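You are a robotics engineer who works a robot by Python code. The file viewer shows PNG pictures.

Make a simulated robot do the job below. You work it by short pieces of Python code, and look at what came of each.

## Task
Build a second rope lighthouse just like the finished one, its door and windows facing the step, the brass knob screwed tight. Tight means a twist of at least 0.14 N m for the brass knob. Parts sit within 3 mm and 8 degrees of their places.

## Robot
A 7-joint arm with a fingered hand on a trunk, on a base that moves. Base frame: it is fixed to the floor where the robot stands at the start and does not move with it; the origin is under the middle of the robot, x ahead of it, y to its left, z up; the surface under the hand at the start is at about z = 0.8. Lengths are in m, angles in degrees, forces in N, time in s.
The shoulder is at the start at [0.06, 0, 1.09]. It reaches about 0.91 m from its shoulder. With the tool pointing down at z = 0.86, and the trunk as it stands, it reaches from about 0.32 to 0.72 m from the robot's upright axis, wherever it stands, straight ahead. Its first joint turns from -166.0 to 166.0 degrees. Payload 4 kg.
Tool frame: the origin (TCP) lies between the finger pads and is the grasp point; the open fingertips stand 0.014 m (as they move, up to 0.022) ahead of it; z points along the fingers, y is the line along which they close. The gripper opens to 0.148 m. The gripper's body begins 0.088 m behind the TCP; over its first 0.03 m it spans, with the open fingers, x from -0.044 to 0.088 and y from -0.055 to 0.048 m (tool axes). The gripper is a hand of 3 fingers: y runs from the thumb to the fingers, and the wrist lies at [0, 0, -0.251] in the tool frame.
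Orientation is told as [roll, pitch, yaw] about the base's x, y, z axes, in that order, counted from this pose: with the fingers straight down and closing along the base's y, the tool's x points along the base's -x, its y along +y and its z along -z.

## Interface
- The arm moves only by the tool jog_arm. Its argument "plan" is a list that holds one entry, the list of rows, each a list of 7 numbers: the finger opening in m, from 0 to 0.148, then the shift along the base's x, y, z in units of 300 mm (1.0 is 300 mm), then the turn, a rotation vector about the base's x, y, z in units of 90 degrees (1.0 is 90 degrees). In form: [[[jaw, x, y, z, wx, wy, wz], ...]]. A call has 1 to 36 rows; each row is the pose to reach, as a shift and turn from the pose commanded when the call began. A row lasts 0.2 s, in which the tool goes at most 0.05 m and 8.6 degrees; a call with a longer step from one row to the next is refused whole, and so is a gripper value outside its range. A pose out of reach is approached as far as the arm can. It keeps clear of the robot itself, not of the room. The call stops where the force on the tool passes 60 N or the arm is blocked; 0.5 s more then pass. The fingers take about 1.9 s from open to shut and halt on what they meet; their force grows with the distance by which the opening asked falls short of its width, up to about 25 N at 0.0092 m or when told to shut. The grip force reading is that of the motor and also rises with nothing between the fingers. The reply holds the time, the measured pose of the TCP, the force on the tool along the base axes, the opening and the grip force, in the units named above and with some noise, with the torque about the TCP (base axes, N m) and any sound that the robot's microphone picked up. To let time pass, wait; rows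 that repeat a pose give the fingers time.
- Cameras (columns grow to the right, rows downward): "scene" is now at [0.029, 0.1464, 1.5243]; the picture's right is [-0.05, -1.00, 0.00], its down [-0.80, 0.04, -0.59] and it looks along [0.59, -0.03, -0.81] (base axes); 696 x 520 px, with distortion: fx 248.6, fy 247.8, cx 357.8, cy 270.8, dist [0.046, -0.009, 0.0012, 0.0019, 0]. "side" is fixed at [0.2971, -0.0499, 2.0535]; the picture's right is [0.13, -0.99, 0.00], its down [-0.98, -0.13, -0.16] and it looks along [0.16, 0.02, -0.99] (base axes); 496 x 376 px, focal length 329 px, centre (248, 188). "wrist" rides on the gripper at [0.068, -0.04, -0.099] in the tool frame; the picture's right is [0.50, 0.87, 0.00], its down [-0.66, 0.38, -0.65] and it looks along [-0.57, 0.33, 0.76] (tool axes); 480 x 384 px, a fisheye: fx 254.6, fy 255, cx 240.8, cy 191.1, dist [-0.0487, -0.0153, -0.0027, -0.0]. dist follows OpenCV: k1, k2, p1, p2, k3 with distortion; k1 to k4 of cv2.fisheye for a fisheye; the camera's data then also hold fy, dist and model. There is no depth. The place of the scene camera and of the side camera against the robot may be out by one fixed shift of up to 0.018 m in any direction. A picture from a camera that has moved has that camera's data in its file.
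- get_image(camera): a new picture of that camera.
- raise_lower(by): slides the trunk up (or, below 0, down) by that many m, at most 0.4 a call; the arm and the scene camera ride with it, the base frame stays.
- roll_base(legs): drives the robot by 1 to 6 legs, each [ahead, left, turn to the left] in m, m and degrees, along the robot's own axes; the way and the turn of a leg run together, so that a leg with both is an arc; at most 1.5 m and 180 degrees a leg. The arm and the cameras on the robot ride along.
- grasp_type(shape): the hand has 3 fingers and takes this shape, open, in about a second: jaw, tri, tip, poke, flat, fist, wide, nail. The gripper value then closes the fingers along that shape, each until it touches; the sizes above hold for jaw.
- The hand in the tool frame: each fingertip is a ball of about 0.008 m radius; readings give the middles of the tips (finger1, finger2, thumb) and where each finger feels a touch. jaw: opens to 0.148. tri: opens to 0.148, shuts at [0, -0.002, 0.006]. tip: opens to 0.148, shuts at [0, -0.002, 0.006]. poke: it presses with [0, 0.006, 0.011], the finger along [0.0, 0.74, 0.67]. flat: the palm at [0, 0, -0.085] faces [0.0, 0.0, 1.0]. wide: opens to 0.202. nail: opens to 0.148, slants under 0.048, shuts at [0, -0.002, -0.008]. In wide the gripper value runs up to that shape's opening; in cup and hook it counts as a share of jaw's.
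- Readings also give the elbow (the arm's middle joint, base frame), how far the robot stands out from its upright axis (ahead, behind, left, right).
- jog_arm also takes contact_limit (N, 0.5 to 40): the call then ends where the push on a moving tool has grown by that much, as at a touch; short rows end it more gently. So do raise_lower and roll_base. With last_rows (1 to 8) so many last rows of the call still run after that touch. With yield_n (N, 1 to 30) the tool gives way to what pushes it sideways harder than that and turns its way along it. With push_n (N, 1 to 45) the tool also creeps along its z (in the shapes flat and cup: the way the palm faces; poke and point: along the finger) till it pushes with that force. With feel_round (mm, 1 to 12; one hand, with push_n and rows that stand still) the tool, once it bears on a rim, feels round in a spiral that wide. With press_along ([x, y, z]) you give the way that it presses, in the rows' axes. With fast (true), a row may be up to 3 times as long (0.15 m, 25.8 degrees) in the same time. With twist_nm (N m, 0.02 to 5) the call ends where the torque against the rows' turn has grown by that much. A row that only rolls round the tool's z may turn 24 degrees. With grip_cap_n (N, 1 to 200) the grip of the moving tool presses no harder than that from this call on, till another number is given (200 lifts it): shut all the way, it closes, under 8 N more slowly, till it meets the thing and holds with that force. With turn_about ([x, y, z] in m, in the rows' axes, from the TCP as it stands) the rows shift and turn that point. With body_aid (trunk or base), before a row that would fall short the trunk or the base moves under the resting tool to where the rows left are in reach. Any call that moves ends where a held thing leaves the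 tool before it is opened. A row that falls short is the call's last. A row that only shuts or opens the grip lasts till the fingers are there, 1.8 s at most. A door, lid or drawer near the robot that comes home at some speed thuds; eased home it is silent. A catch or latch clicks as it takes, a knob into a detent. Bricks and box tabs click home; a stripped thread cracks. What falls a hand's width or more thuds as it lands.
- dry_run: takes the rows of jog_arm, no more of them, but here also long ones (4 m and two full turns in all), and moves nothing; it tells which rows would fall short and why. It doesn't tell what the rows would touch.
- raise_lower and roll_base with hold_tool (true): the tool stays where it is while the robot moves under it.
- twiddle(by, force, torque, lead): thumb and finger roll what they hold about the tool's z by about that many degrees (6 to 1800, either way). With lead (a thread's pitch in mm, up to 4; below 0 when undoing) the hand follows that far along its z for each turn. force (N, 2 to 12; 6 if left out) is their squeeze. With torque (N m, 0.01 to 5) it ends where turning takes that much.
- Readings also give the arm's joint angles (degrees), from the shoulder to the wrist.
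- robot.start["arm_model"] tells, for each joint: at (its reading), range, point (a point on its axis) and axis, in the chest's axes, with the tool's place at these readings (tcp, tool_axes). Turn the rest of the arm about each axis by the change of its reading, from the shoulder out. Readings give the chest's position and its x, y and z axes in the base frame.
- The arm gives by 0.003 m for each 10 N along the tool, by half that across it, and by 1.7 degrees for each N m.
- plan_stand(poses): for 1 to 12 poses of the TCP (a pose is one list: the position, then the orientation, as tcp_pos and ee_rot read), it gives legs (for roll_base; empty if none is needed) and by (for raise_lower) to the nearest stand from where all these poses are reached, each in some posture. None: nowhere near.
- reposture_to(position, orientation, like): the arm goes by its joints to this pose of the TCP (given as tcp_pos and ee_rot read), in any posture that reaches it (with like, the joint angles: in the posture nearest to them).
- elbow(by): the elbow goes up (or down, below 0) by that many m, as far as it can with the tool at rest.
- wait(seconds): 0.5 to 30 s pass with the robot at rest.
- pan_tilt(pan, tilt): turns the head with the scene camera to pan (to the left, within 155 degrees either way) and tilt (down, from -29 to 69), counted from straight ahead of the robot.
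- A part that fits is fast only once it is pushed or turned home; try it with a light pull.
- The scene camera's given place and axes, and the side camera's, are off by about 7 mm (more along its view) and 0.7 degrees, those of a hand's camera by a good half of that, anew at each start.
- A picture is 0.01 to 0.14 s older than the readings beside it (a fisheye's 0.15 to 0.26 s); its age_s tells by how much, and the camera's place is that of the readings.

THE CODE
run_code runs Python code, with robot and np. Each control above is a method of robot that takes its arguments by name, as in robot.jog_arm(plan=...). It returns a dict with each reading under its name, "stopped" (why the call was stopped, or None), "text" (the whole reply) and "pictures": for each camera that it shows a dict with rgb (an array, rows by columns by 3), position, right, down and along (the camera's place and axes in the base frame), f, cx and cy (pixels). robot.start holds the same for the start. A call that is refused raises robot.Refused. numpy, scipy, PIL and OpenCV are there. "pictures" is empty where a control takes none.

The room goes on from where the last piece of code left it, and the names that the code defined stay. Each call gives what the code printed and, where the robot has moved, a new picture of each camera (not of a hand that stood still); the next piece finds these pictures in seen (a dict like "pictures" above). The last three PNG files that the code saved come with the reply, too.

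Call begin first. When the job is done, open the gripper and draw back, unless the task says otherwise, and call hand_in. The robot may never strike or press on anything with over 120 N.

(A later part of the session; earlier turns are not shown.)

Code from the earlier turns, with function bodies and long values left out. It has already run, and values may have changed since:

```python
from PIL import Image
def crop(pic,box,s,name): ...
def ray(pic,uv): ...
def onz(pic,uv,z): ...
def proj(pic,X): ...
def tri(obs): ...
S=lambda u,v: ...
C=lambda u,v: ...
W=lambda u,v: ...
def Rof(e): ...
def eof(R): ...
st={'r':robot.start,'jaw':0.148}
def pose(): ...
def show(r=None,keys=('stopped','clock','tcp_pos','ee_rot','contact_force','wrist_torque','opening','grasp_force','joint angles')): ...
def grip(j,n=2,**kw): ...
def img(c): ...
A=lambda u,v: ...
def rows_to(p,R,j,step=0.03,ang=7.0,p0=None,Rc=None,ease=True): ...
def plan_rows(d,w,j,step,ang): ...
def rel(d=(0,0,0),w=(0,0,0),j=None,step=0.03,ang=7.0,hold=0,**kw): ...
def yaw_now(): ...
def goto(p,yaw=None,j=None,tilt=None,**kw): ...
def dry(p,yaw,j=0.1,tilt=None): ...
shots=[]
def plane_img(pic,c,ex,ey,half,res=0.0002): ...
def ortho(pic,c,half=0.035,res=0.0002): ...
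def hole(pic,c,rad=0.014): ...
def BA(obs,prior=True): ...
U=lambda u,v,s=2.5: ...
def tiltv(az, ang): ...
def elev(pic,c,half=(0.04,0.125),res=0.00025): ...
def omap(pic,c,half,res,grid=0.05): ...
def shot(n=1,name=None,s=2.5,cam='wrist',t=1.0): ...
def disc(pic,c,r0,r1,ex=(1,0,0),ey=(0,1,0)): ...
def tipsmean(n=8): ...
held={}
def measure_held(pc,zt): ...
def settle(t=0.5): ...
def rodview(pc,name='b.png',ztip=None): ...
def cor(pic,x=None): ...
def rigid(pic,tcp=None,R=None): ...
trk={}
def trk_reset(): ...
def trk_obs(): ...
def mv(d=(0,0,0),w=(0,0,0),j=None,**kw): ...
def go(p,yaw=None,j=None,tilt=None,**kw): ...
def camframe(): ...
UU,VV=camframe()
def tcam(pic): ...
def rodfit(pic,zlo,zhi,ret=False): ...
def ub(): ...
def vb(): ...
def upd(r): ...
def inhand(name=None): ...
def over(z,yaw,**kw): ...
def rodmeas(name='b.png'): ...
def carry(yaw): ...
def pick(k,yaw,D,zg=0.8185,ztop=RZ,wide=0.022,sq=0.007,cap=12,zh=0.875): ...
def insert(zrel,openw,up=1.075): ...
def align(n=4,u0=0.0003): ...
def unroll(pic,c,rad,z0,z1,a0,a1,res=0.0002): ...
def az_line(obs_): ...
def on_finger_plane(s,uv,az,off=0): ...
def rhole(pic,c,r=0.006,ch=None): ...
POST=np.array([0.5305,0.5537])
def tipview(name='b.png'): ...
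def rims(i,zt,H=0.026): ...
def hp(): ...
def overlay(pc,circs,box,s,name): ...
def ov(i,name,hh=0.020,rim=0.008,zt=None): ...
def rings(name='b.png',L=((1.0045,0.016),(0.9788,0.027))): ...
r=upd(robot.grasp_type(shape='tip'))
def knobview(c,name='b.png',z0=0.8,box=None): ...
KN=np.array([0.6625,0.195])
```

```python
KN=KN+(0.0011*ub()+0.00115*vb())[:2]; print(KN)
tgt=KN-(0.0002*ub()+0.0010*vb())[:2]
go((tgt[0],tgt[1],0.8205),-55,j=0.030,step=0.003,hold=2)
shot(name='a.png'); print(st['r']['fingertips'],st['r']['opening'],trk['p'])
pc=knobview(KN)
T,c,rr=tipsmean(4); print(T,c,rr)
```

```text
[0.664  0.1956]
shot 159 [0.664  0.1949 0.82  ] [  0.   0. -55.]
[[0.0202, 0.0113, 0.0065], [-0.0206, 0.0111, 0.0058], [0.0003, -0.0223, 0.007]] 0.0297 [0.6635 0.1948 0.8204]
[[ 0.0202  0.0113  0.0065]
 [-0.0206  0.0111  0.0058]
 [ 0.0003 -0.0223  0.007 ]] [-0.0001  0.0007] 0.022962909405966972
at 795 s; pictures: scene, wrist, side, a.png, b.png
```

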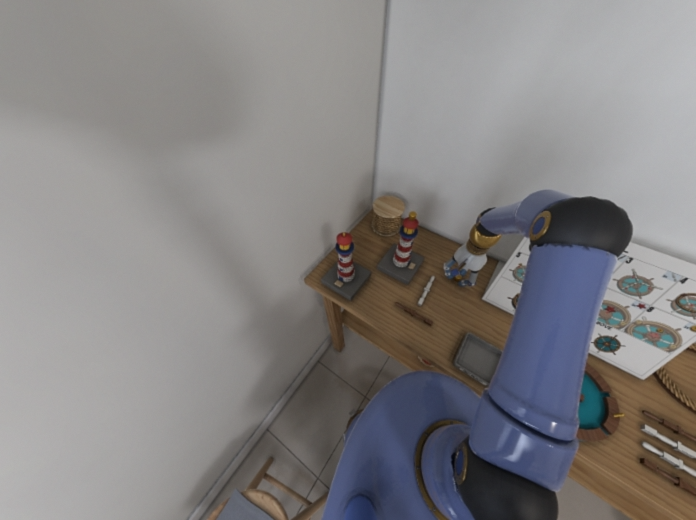

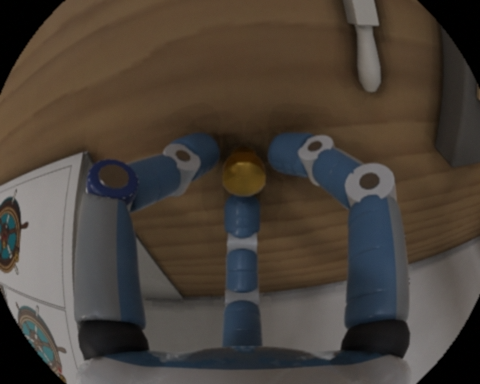

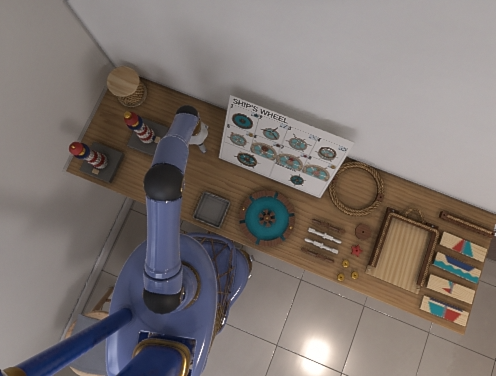

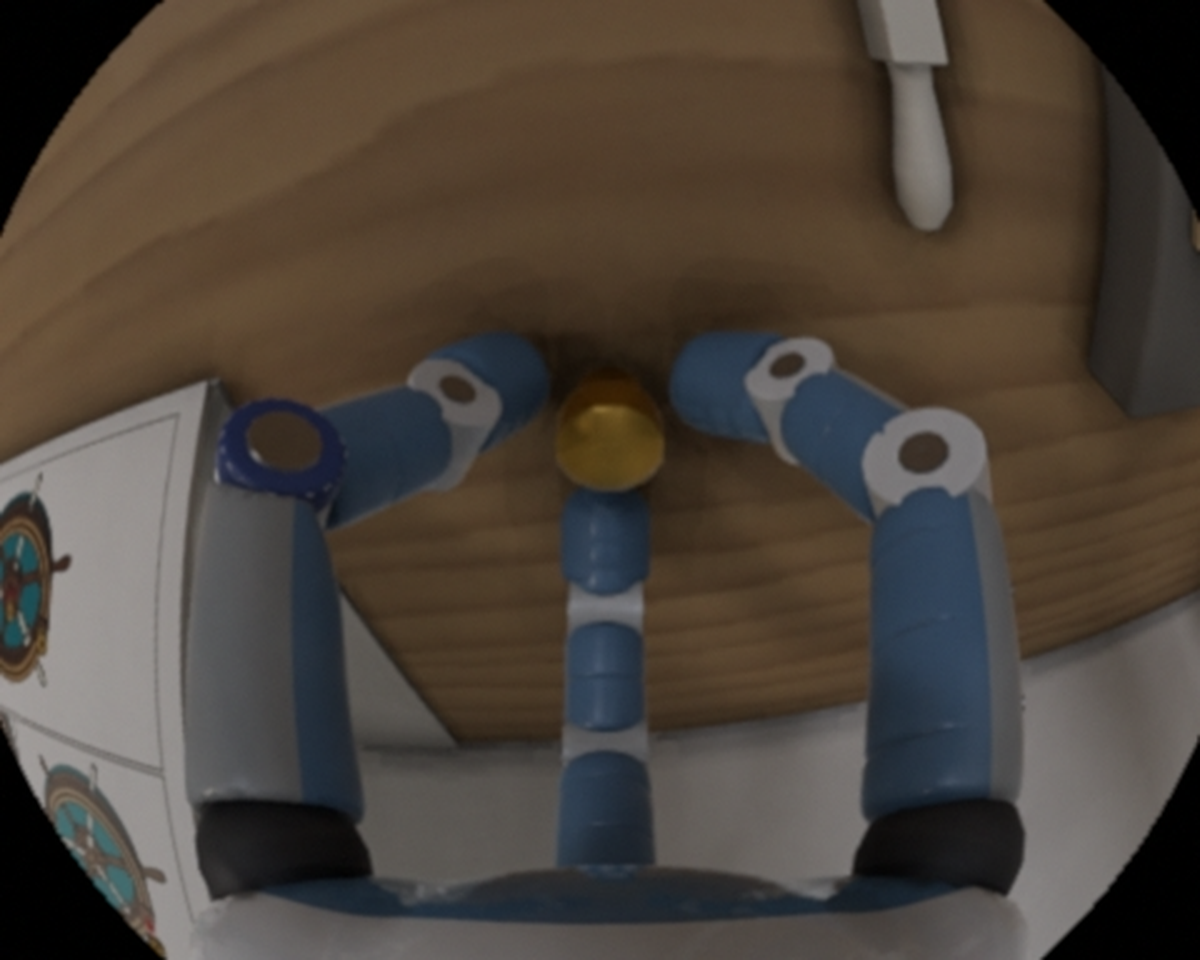

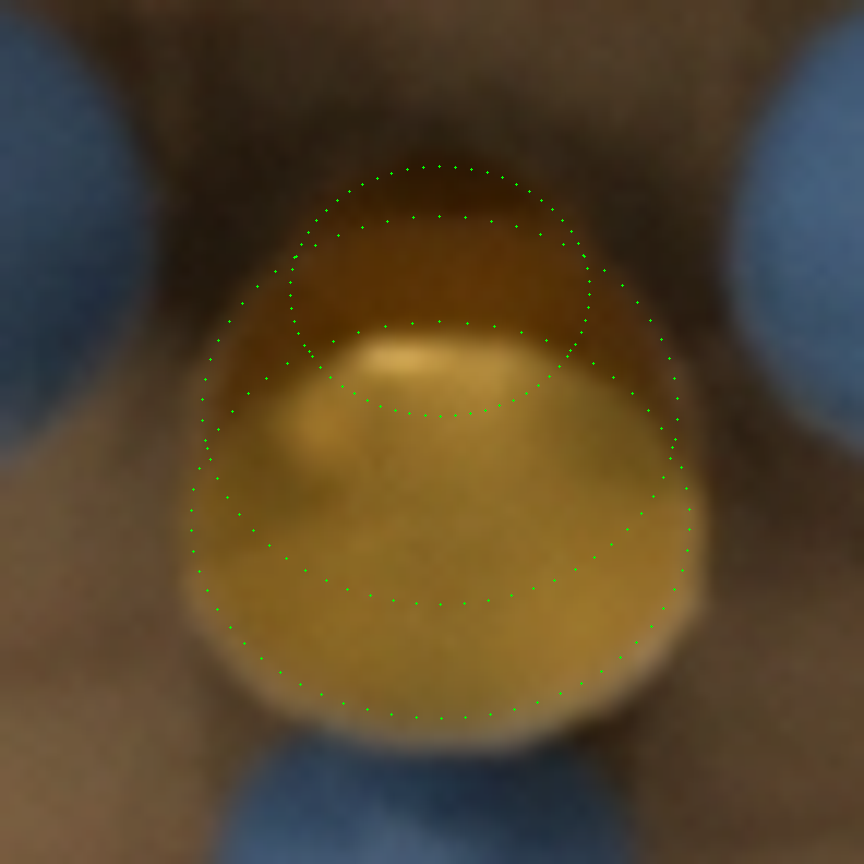

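```python
r=grip(0.008,6,grip_cap_n=7); show(); print(r['fingertips'],r['touch'])
shot(name='a.png'); print(st['r']['fingertips'],st['r']['opening'],st['r']['mean force'],trk['p'])
pc=knobview(KN)
```

```text
stopped=None; clock=796.8; tcp_pos=[0.6641, 0.1949, 0.8199]; ee_rot=[0.0, 0.0, -55.0]; contact_force=[0.2, 0.6, -0.7]; wrist_torque=[0.03, -0.02, 0.02]; opening=0.0212; grasp_force=5.1; joint angles=[0.4, 50.1, 4.9, 86.8, -5.4, 43.4, -28.6]
[[0.0139, 0.008, 0.0052], [-0.0139, 0.0083, 0.0047], [-0.0005, -0.0179, 0.005]] [[0.0086, 0.0056, 0.0057], [-0.0098, 0.0046, 0.0055], [-0.0001, -0.0124, 0.005]]
shot 160 [0.664  0.1949 0.8199] [  0.   0. -55.]
[[0.0139, 0.008, 0.0052], [-0.0139, 0.0083, 0.0047], [-0.0005, -0.0179, 0.005]] 0.0212 [-0.1, 0.01, -0.24] [0.6635 0.1948 0.8204]
at 798 s; pictures: scene, wrist, side, a.png, b.png
```

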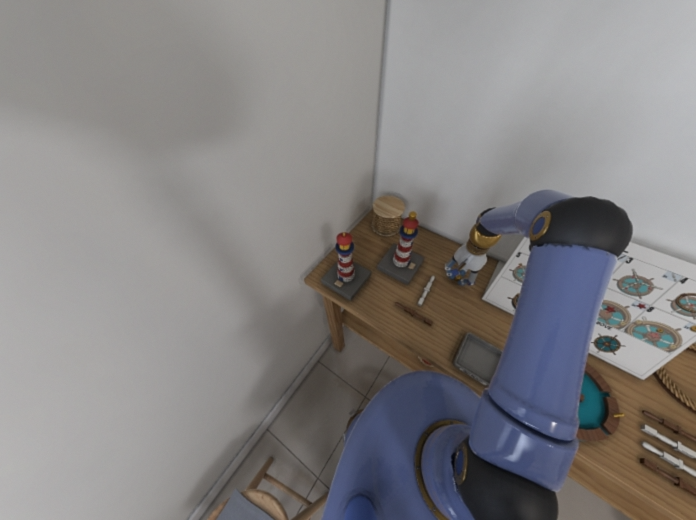

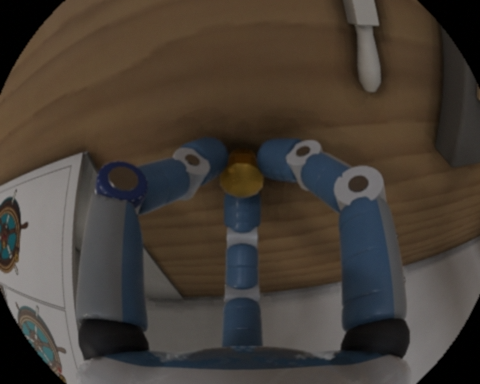

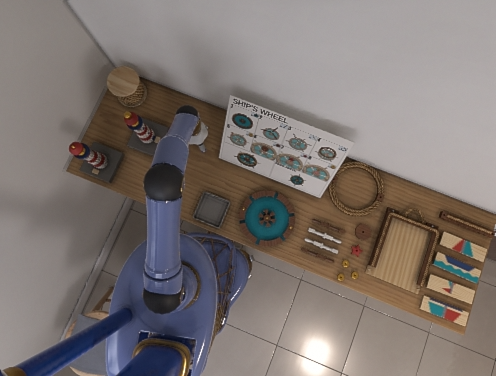

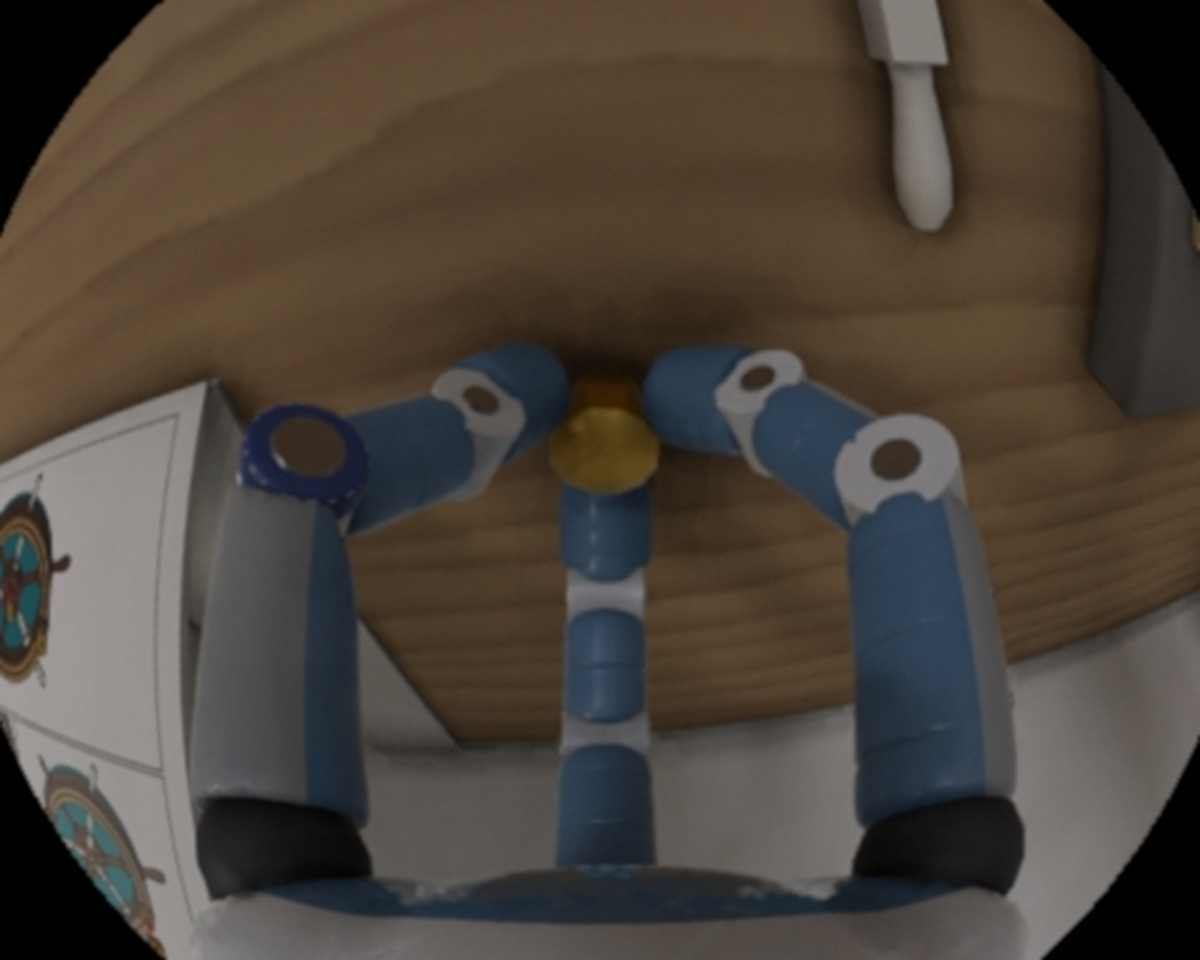

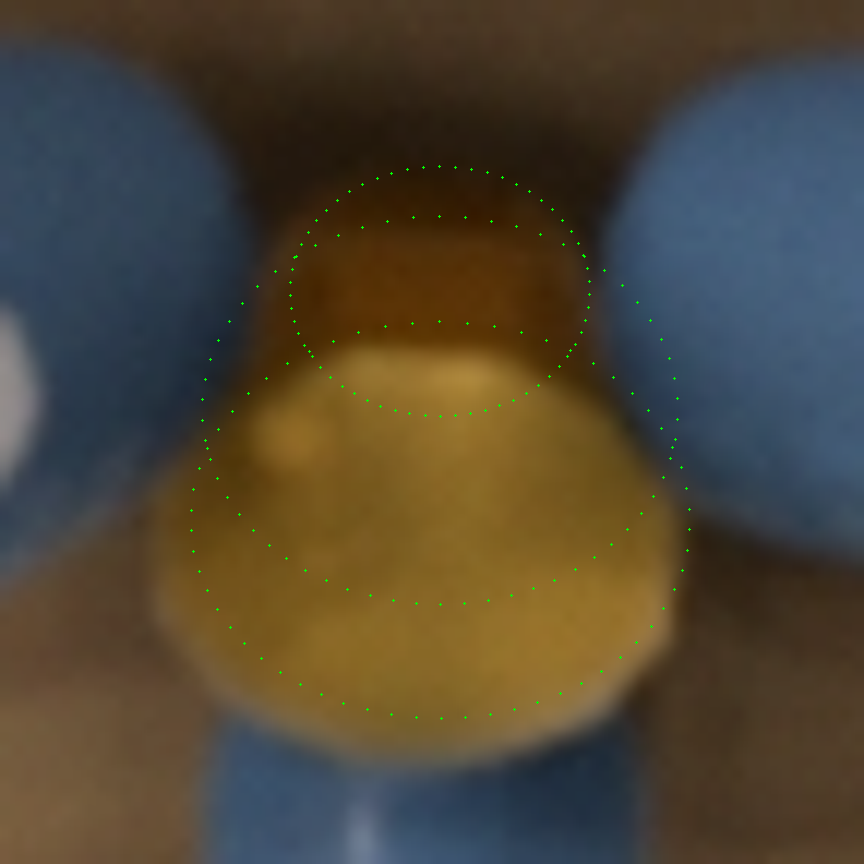

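```python
r=grip(0.008,4,grip_cap_n=12); show(); print(r['fingertips'],r['touch'])
shot(); kref=len(shots)-1; print(st['r']['grasp_force'],st['r']['mean force'])
KN2=KN+(0.0010*ub()-0.0008*vb())[:2]
pc=knobview(KN2,'a.png')
held['zt']=0.020; held['off']=trk['R'].T@(np.r_[KN2,0.8]-np.r_[trk['p'][:2],0.820]); print(held['off'],held['off']@UU,held['off']@VV)
mv((0,0,0.012),step=0.003,hold=1); shot(); print(st['r']['grasp_force'],st['r']['mean force'],st['r']['touch'],st['r']['fingertips'])
def knobhand(name='b.png'):
    c=trk['p']+trk['R']@held['off']; return knobview(c[:2],name,z0=c[2])
pc=knobhand()
```

```text
stopped=None; clock=798.8; tcp_pos=[0.6641, 0.1949, 0.8199]; ee_rot=[0.0, 0.0, -55.0]; contact_force=[-1.3, 0.8, -0.1]; wrist_torque=[0.02, 0.0, 0.03]; opening=0.0201; grasp_force=8.8; joint angles=[0.4, 50.1, 4.9, 86.8, -5.4, 43.4, -28.6]
[[0.0139, 0.008, 0.0052], [-0.0139, 0.0083, 0.0047], [0.0001, -0.0164, 0.0054]] [[0.0104, 0.0049, 0.0048], [-0.009, 0.0049, 0.0048], [0.0001, -0.0118, 0.0051]]
shot 161 [0.664  0.1949 0.8199] [  0.   0. -55.]
8.2 [0.05, 0.06, 0.2]
[-0.0009  0.0007  0.02  ] 0.001099375511076337 0.00012206531504511931
shot 162 [0.6638 0.1943 0.8317] [  0.   0. -55.]
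8.4 [0.12, -0.01, -0.62] [[0.0092, 0.0057, 0.0051], [-0.01, 0.0047, 0.0052], [-0.0001, -0.0117, 0.0046]] [[0.0139, 0.008, 0.0052], [-0.0139, 0.0083, 0.0047], [0.0001, -0.0164, 0.0054]]
at 802 s; pictures: scene, wrist, side, a.png, b.png
```

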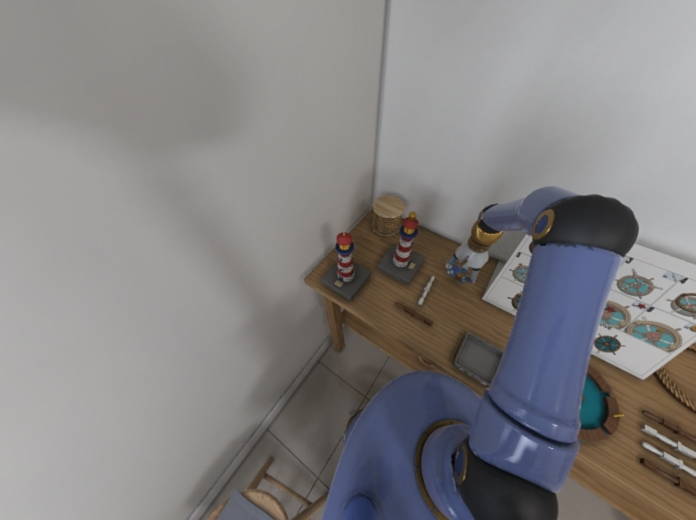

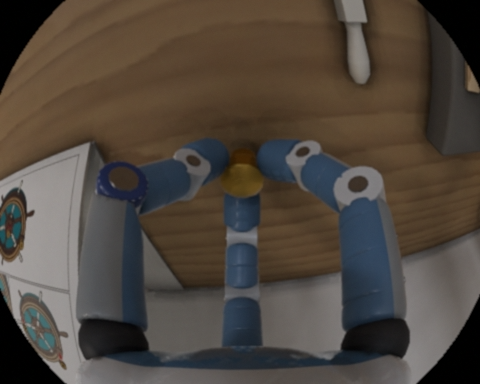

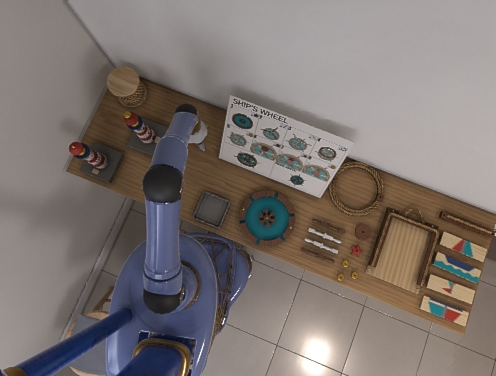

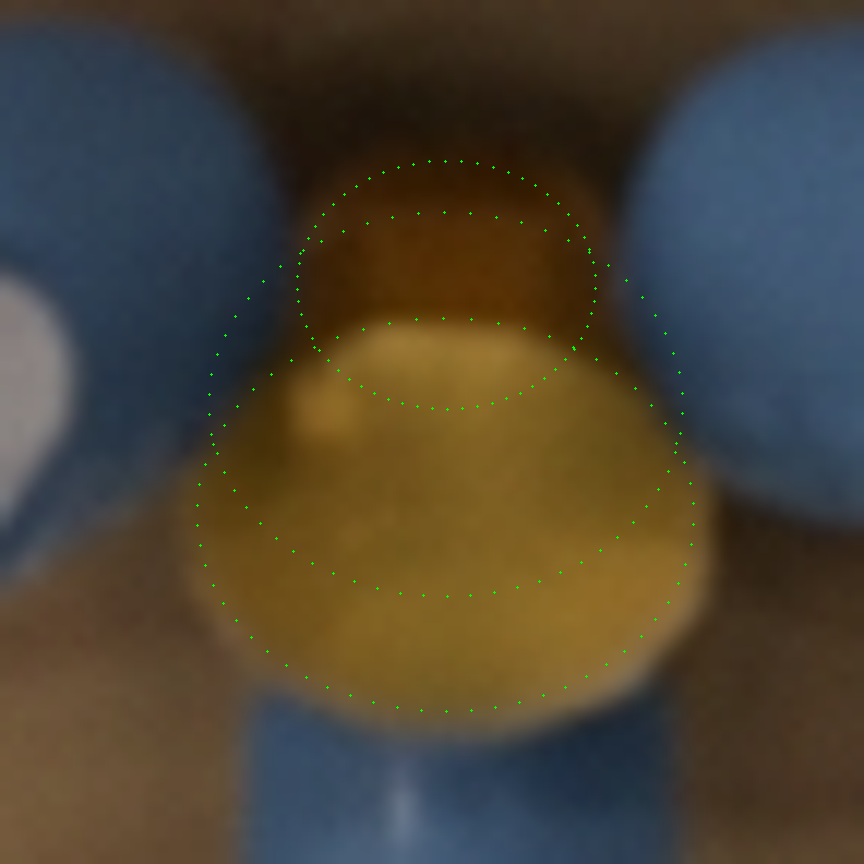

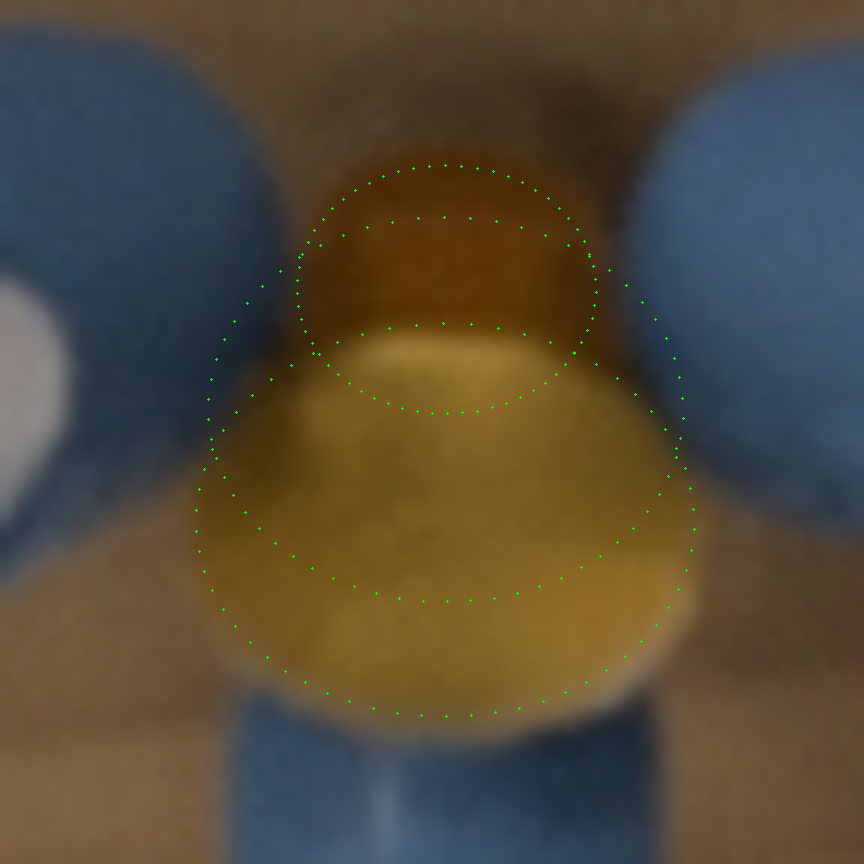

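```python
ims=[]
for i in (129,138,144,157):
    s=shots[i]; pc=rigid(s)
    q=proj(pc,(KN[0],KN[1],0.812))[0]; print(i,q,pc['position'])
    if i==144: continue
    hw=44; box=(int(q[0])-hw,max(0,int(q[1])-hw),int(q[0])+hw,max(0,int(q[1])-hw)+2*hw)
    overlay(pc,[((KN[0],KN[1],0.8),0.0075),((KN[0],KN[1],0.810),0.011),((KN[0],KN[1],0.818),0.011),((KN[0],KN[1],0.825),0.0005)],box,7,'t.png'); ims.append(np.array(Image.open('t.png')))
Image.fromarray(np.hstack(ims)).save('a.png')
```

```text
129 [171.918  45.819] [0.6651 0.2246 0.9078]
138 [172.5971  45.7901] [0.665  0.2224 0.9027]
144 [247.72   151.9071] [0.4978 0.2629 1.1001]
157 [245.3293 135.7919] [0.5909 0.2265 0.9597]
at 802 s; pictures: t.png, a.png
```

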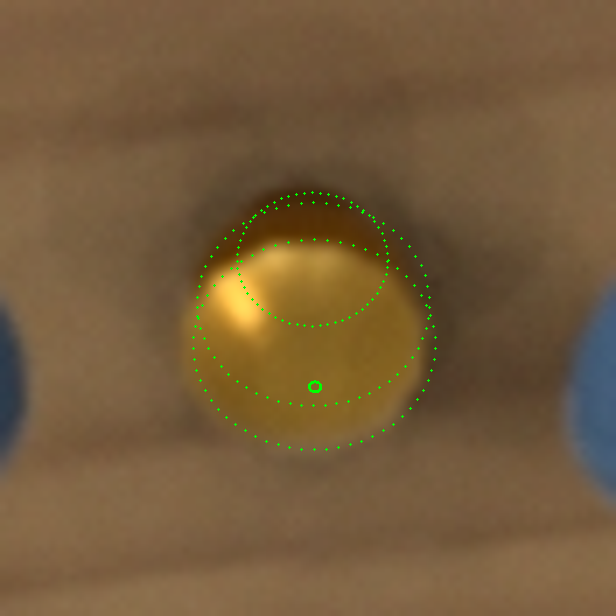

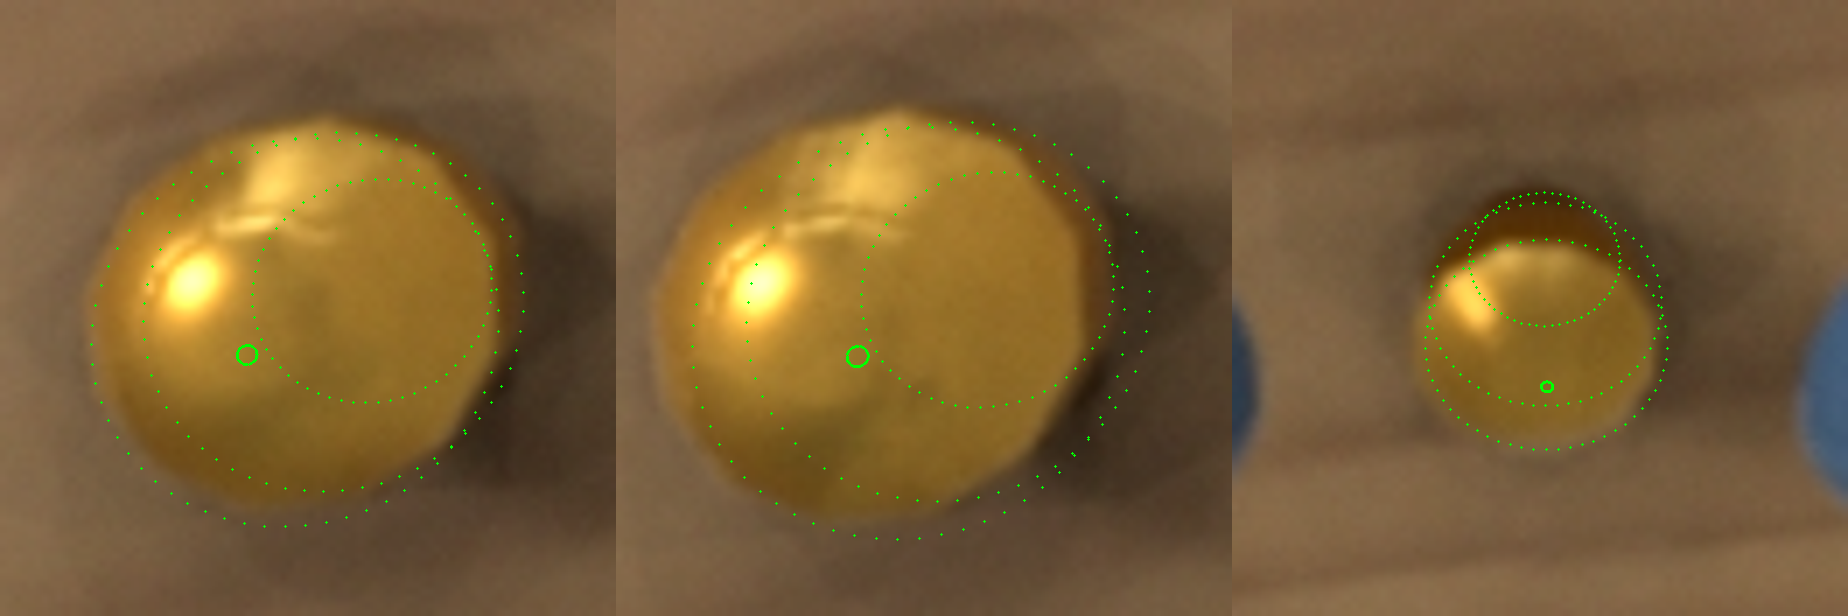

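```python
held['off']=0.0002*UU+0.0001*VV+np.array([0,0,0.020]); print(UU,VV,held['off'])
go((0.66,0.195,0.87),-55,step=0.012)
go((0.56,0.23,1.02),0,step=0.02)
go((0.49,0.33,1.12),40,step=0.02)
go((0.49,0.47,1.12),70,step=0.02)
print(dry((POST[0],POST[1],1.05),100))
over(1.11,100,step=0.012); show()
over(1.09,100,step=0.005,hold=1)
shot(name='a.png'); pc=knobhand('c.png')
rings('b.png',L=((1.0245,0.0085),(1.014,0.022)))
```

```text
[-0.8647  0.5022 -0.    ] [0.5022 0.8647 0.    ] [-0.0001  0.0002  0.02  ]
every row is in reach
fingertips at the last pose, as now bent (base frame): [[0.525, 0.539, 1.046], [0.52, 0.567, 1.046], [0.547, 0.557, 1.046]]
stopped=None; clock=813.7; tcp_pos=[0.5307, 0.5559, 1.1096]; ee_rot=[-0.2, 0.1, 100.0]; contact_force=[0.1, -0.7, -0.1]; wrist_torque=[0.0, -0.02, -0.03]; opening=0.0204; grasp_force=8.4; joint angles=[-23.4, 41.0, 42.8, 57.9, -26.6, 89.6, -131.7]
shot 163 [0.5309 0.5534 1.0907] [ -0.2   0.1 100. ]
hole at [0.5305 0.5537 1.0701]
at 816 s; pictures: scene, wrist, side, a.png, c.png, b.png
```

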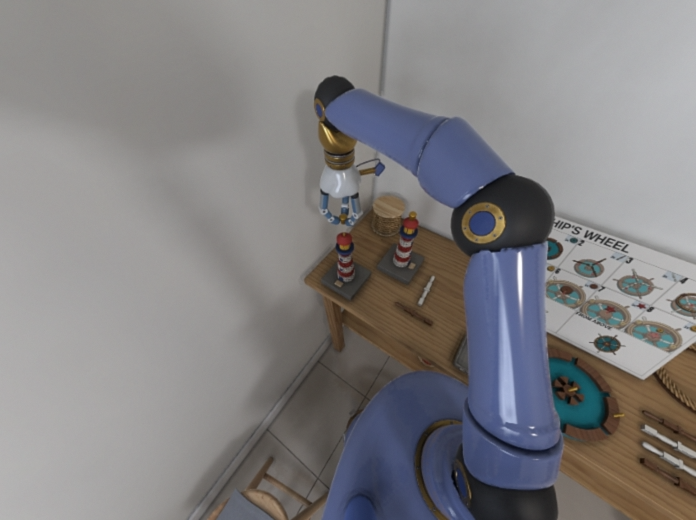

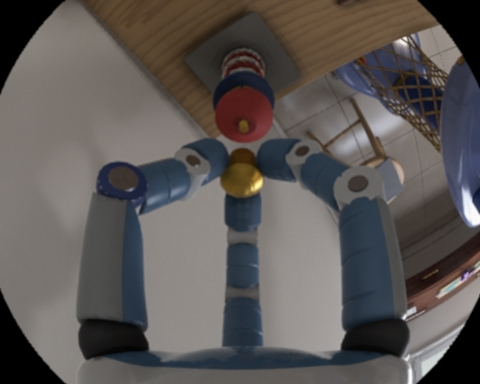

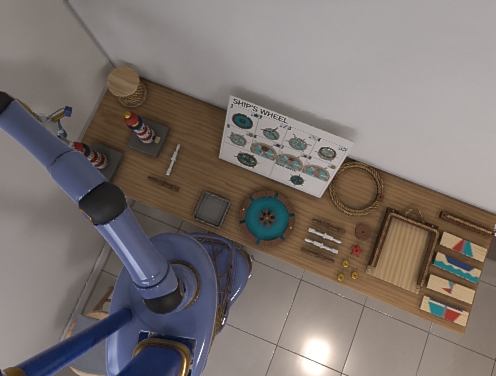

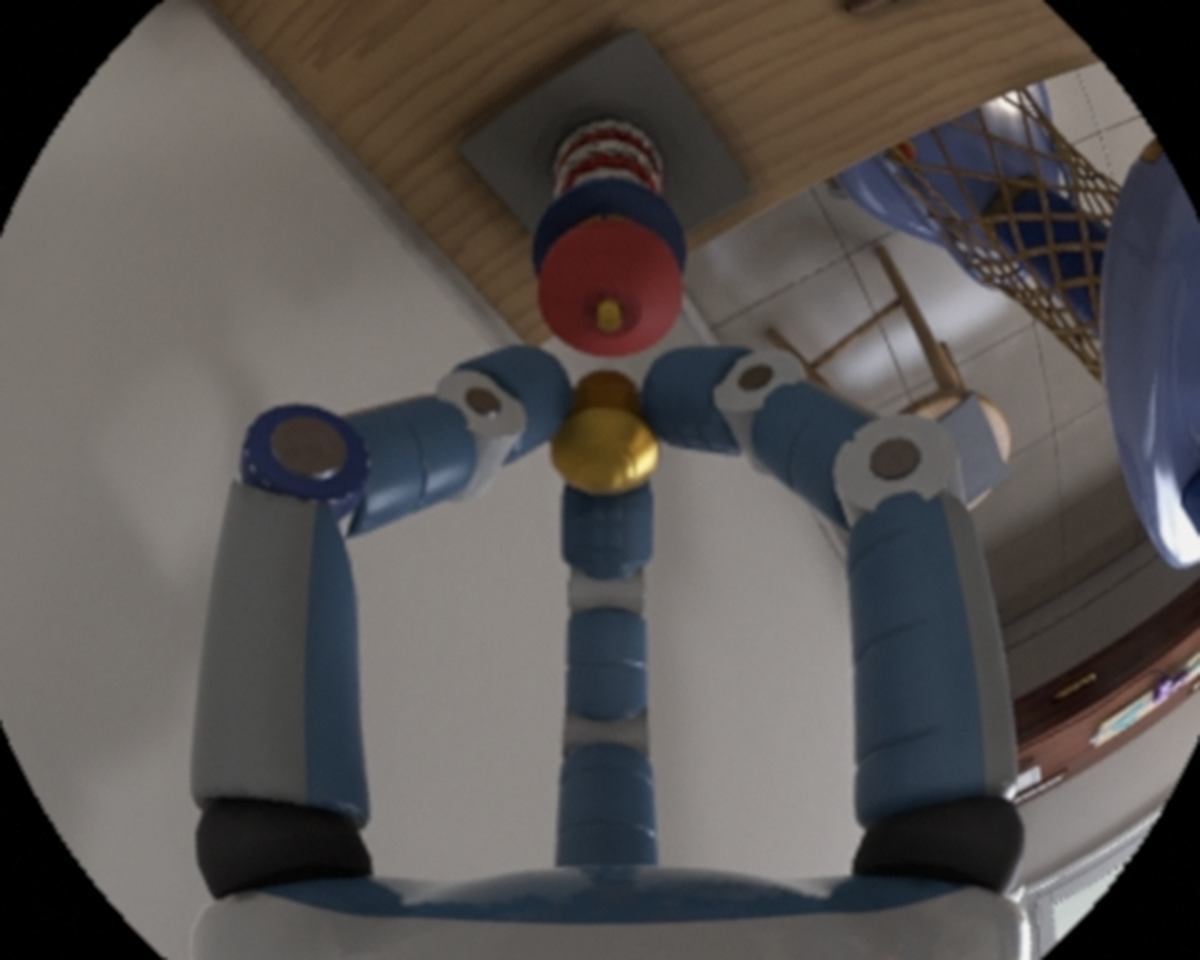

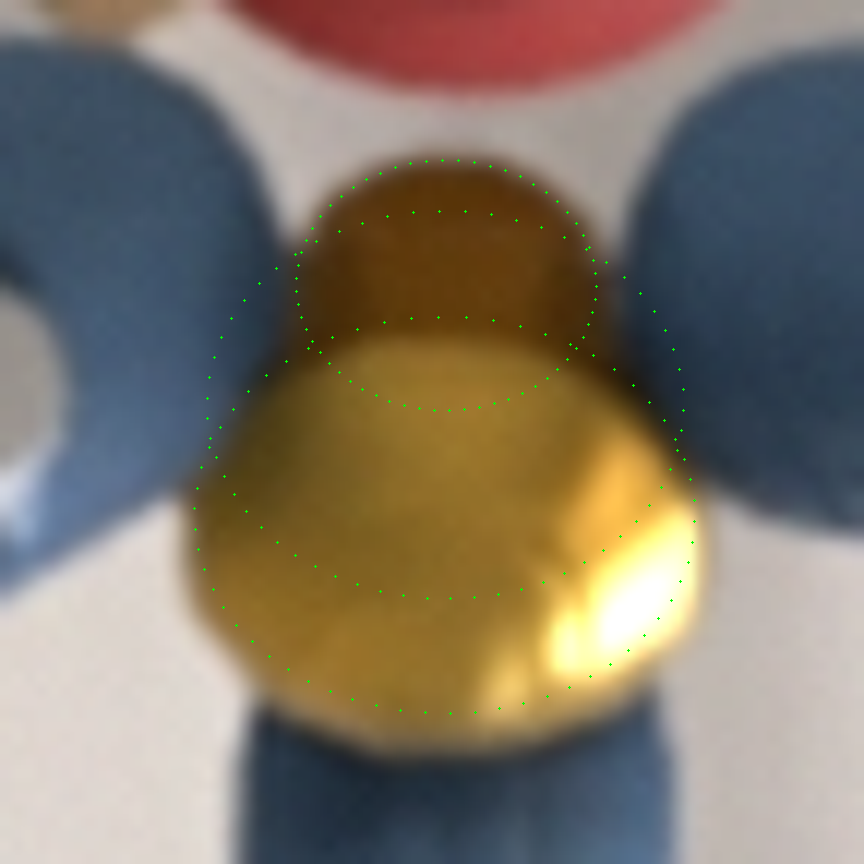

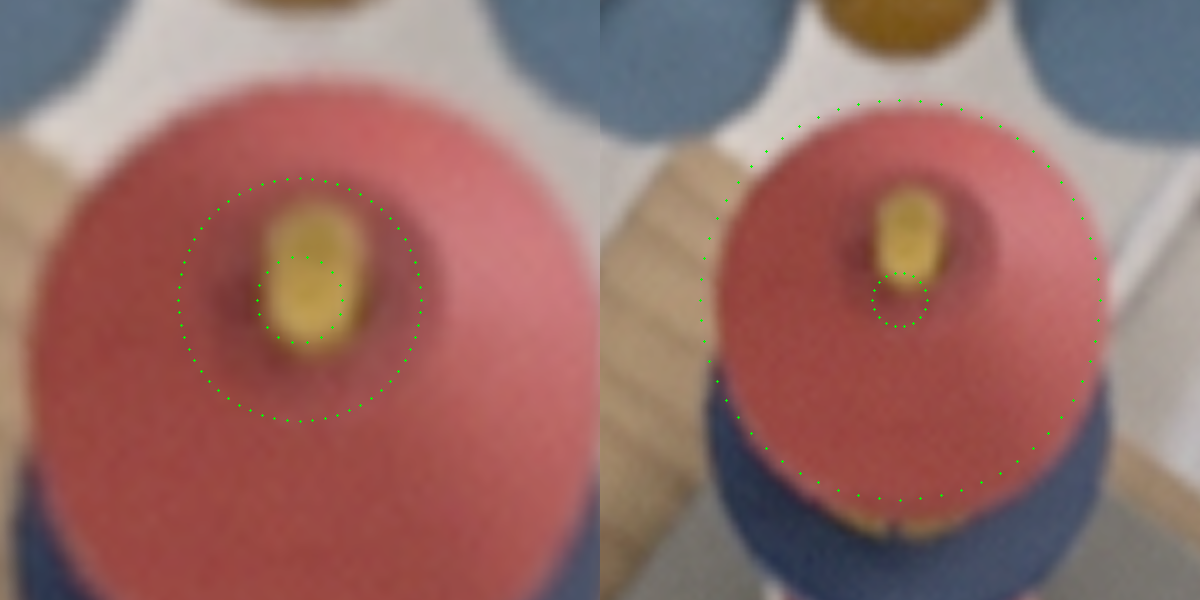

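```python
mv(0.0009*vb()-0.0004*ub()+[0,0,-0.016],step=0.004,hold=2)
shot(name='a.png'); print(trk['p']); pc=knobhand('c.png')
rings('b.png',L=((1.0245,0.0085),(1.031,0.003),(1.014,0.022)))
```

```text
shot 164 [0.529  0.5532 1.0733] [ -0.2   0.1 100. ]
[0.5301 0.5528 1.074 ]
hole at [0.53   0.5528 1.054 ]
at 819 s; pictures: scene, wrist, side, a.png, c.png, b.png
```

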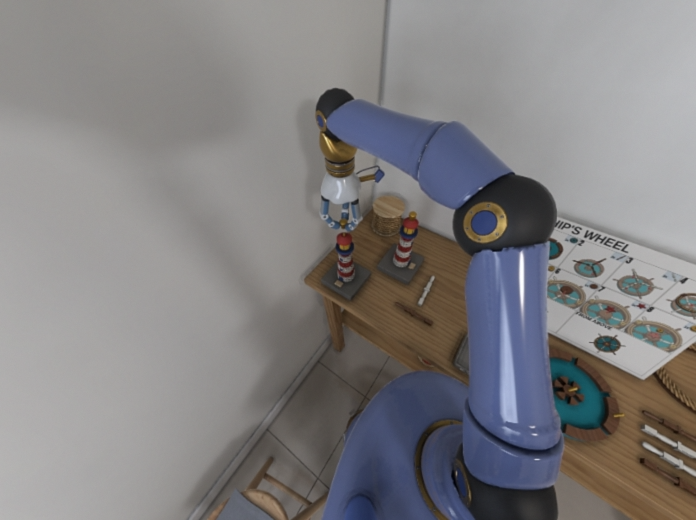

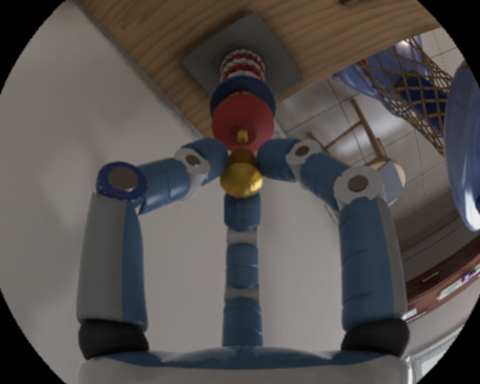

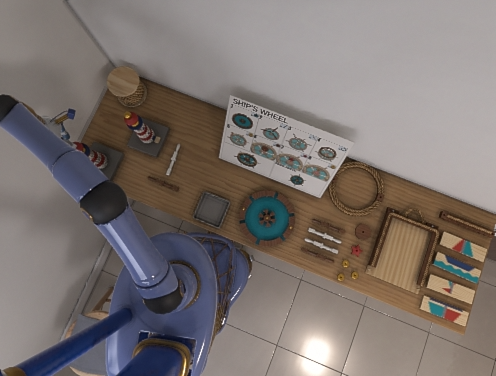

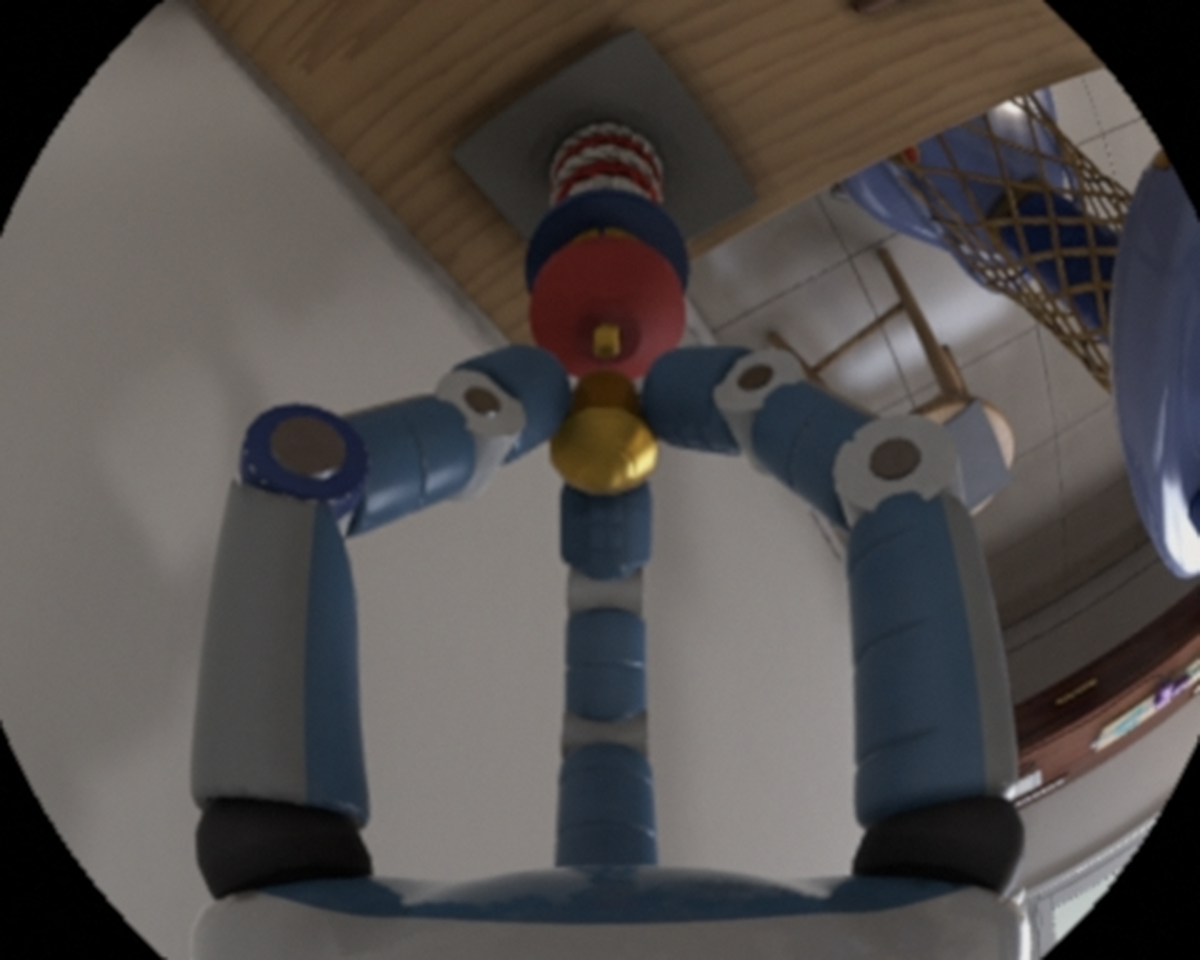

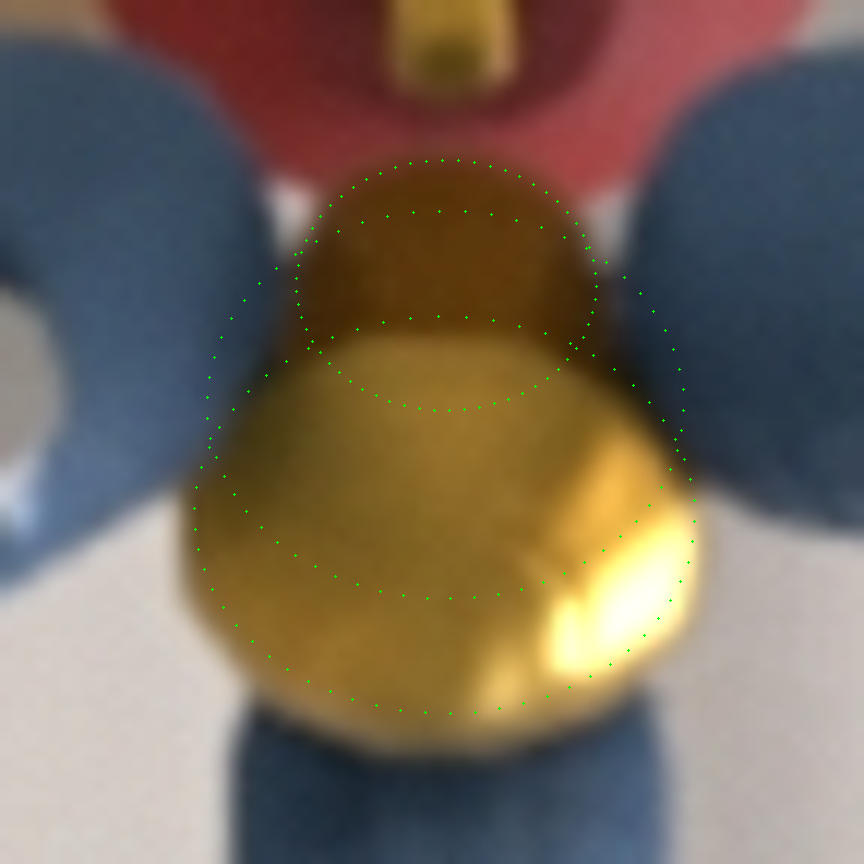

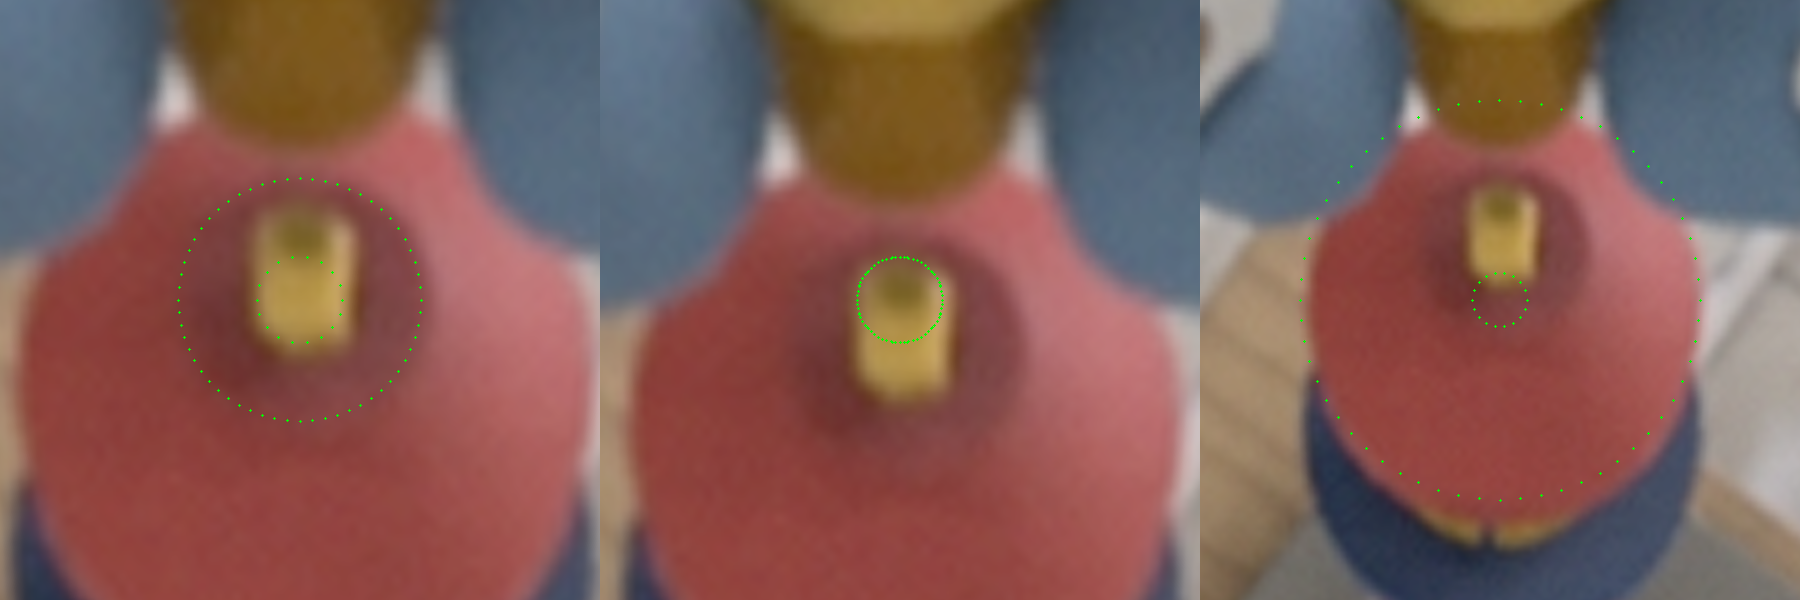

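```python
mv(0.0002*vb()-0.0004*ub()+[0,0,-0.014],step=0.003,hold=2)
shot(t=0.8); print(trk['p'],st['r']['mean force'])
rings('b.png',L=((1.0245,0.0085),(1.014,0.022)))
r=mv((0,0,1.046-trk['p'][2]),step=0.0005,contact_limit=2.0)
show(); shot(t=1.0,name='a.png'); print(st['r']['mean force'],st['r']['touch'],trk['p']); pc=knobhand('c.png')
```

```text
shot 165 [0.5306 0.5533 1.0594] [ -0.2   0.1 100. ]
[0.5303 0.5524 1.0599] [-0.28, -0.02, -0.78]
hole at [0.5301 0.5525 1.0399]
STOPPED: stopped in row 28: the force on the tool changed by as much as was asked; the commanded pose now lies on the row's line, as far along as the tool got
stopped=stopped in row 28: the force on the tool changed by as much as was asked; the commanded pose now lies on the row's line, as far along as the tool got; clock=828.8; tcp_pos=[0.5295, 0.5518, 1.046]; ee_rot=[-0.2, 0.1, 100.0]; contact_force=[-0.1, 0.2, -1.5]; wrist_torque=[0.02, -0.01, 0.01]; opening=0.0205; grasp_force=8.1; joint angles=[-21.1, 41.7, 42.1, 68.4, -27.1, 79.3, -129.7]
shot 166 [0.5295 0.5518 1.046 ] [ -0.2   0.1 100. ]
[-0.15, -0.52, -1.67] [[0.01, 0.0047, 0.0048], [-0.0083, 0.0036, 0.0059], [-0.0007, -0.0122, 0.0047]] [0.5295 0.5518 1.046 ]
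at 830 s; pictures: scene, wrist, side, b.png, a.png, c.png
```

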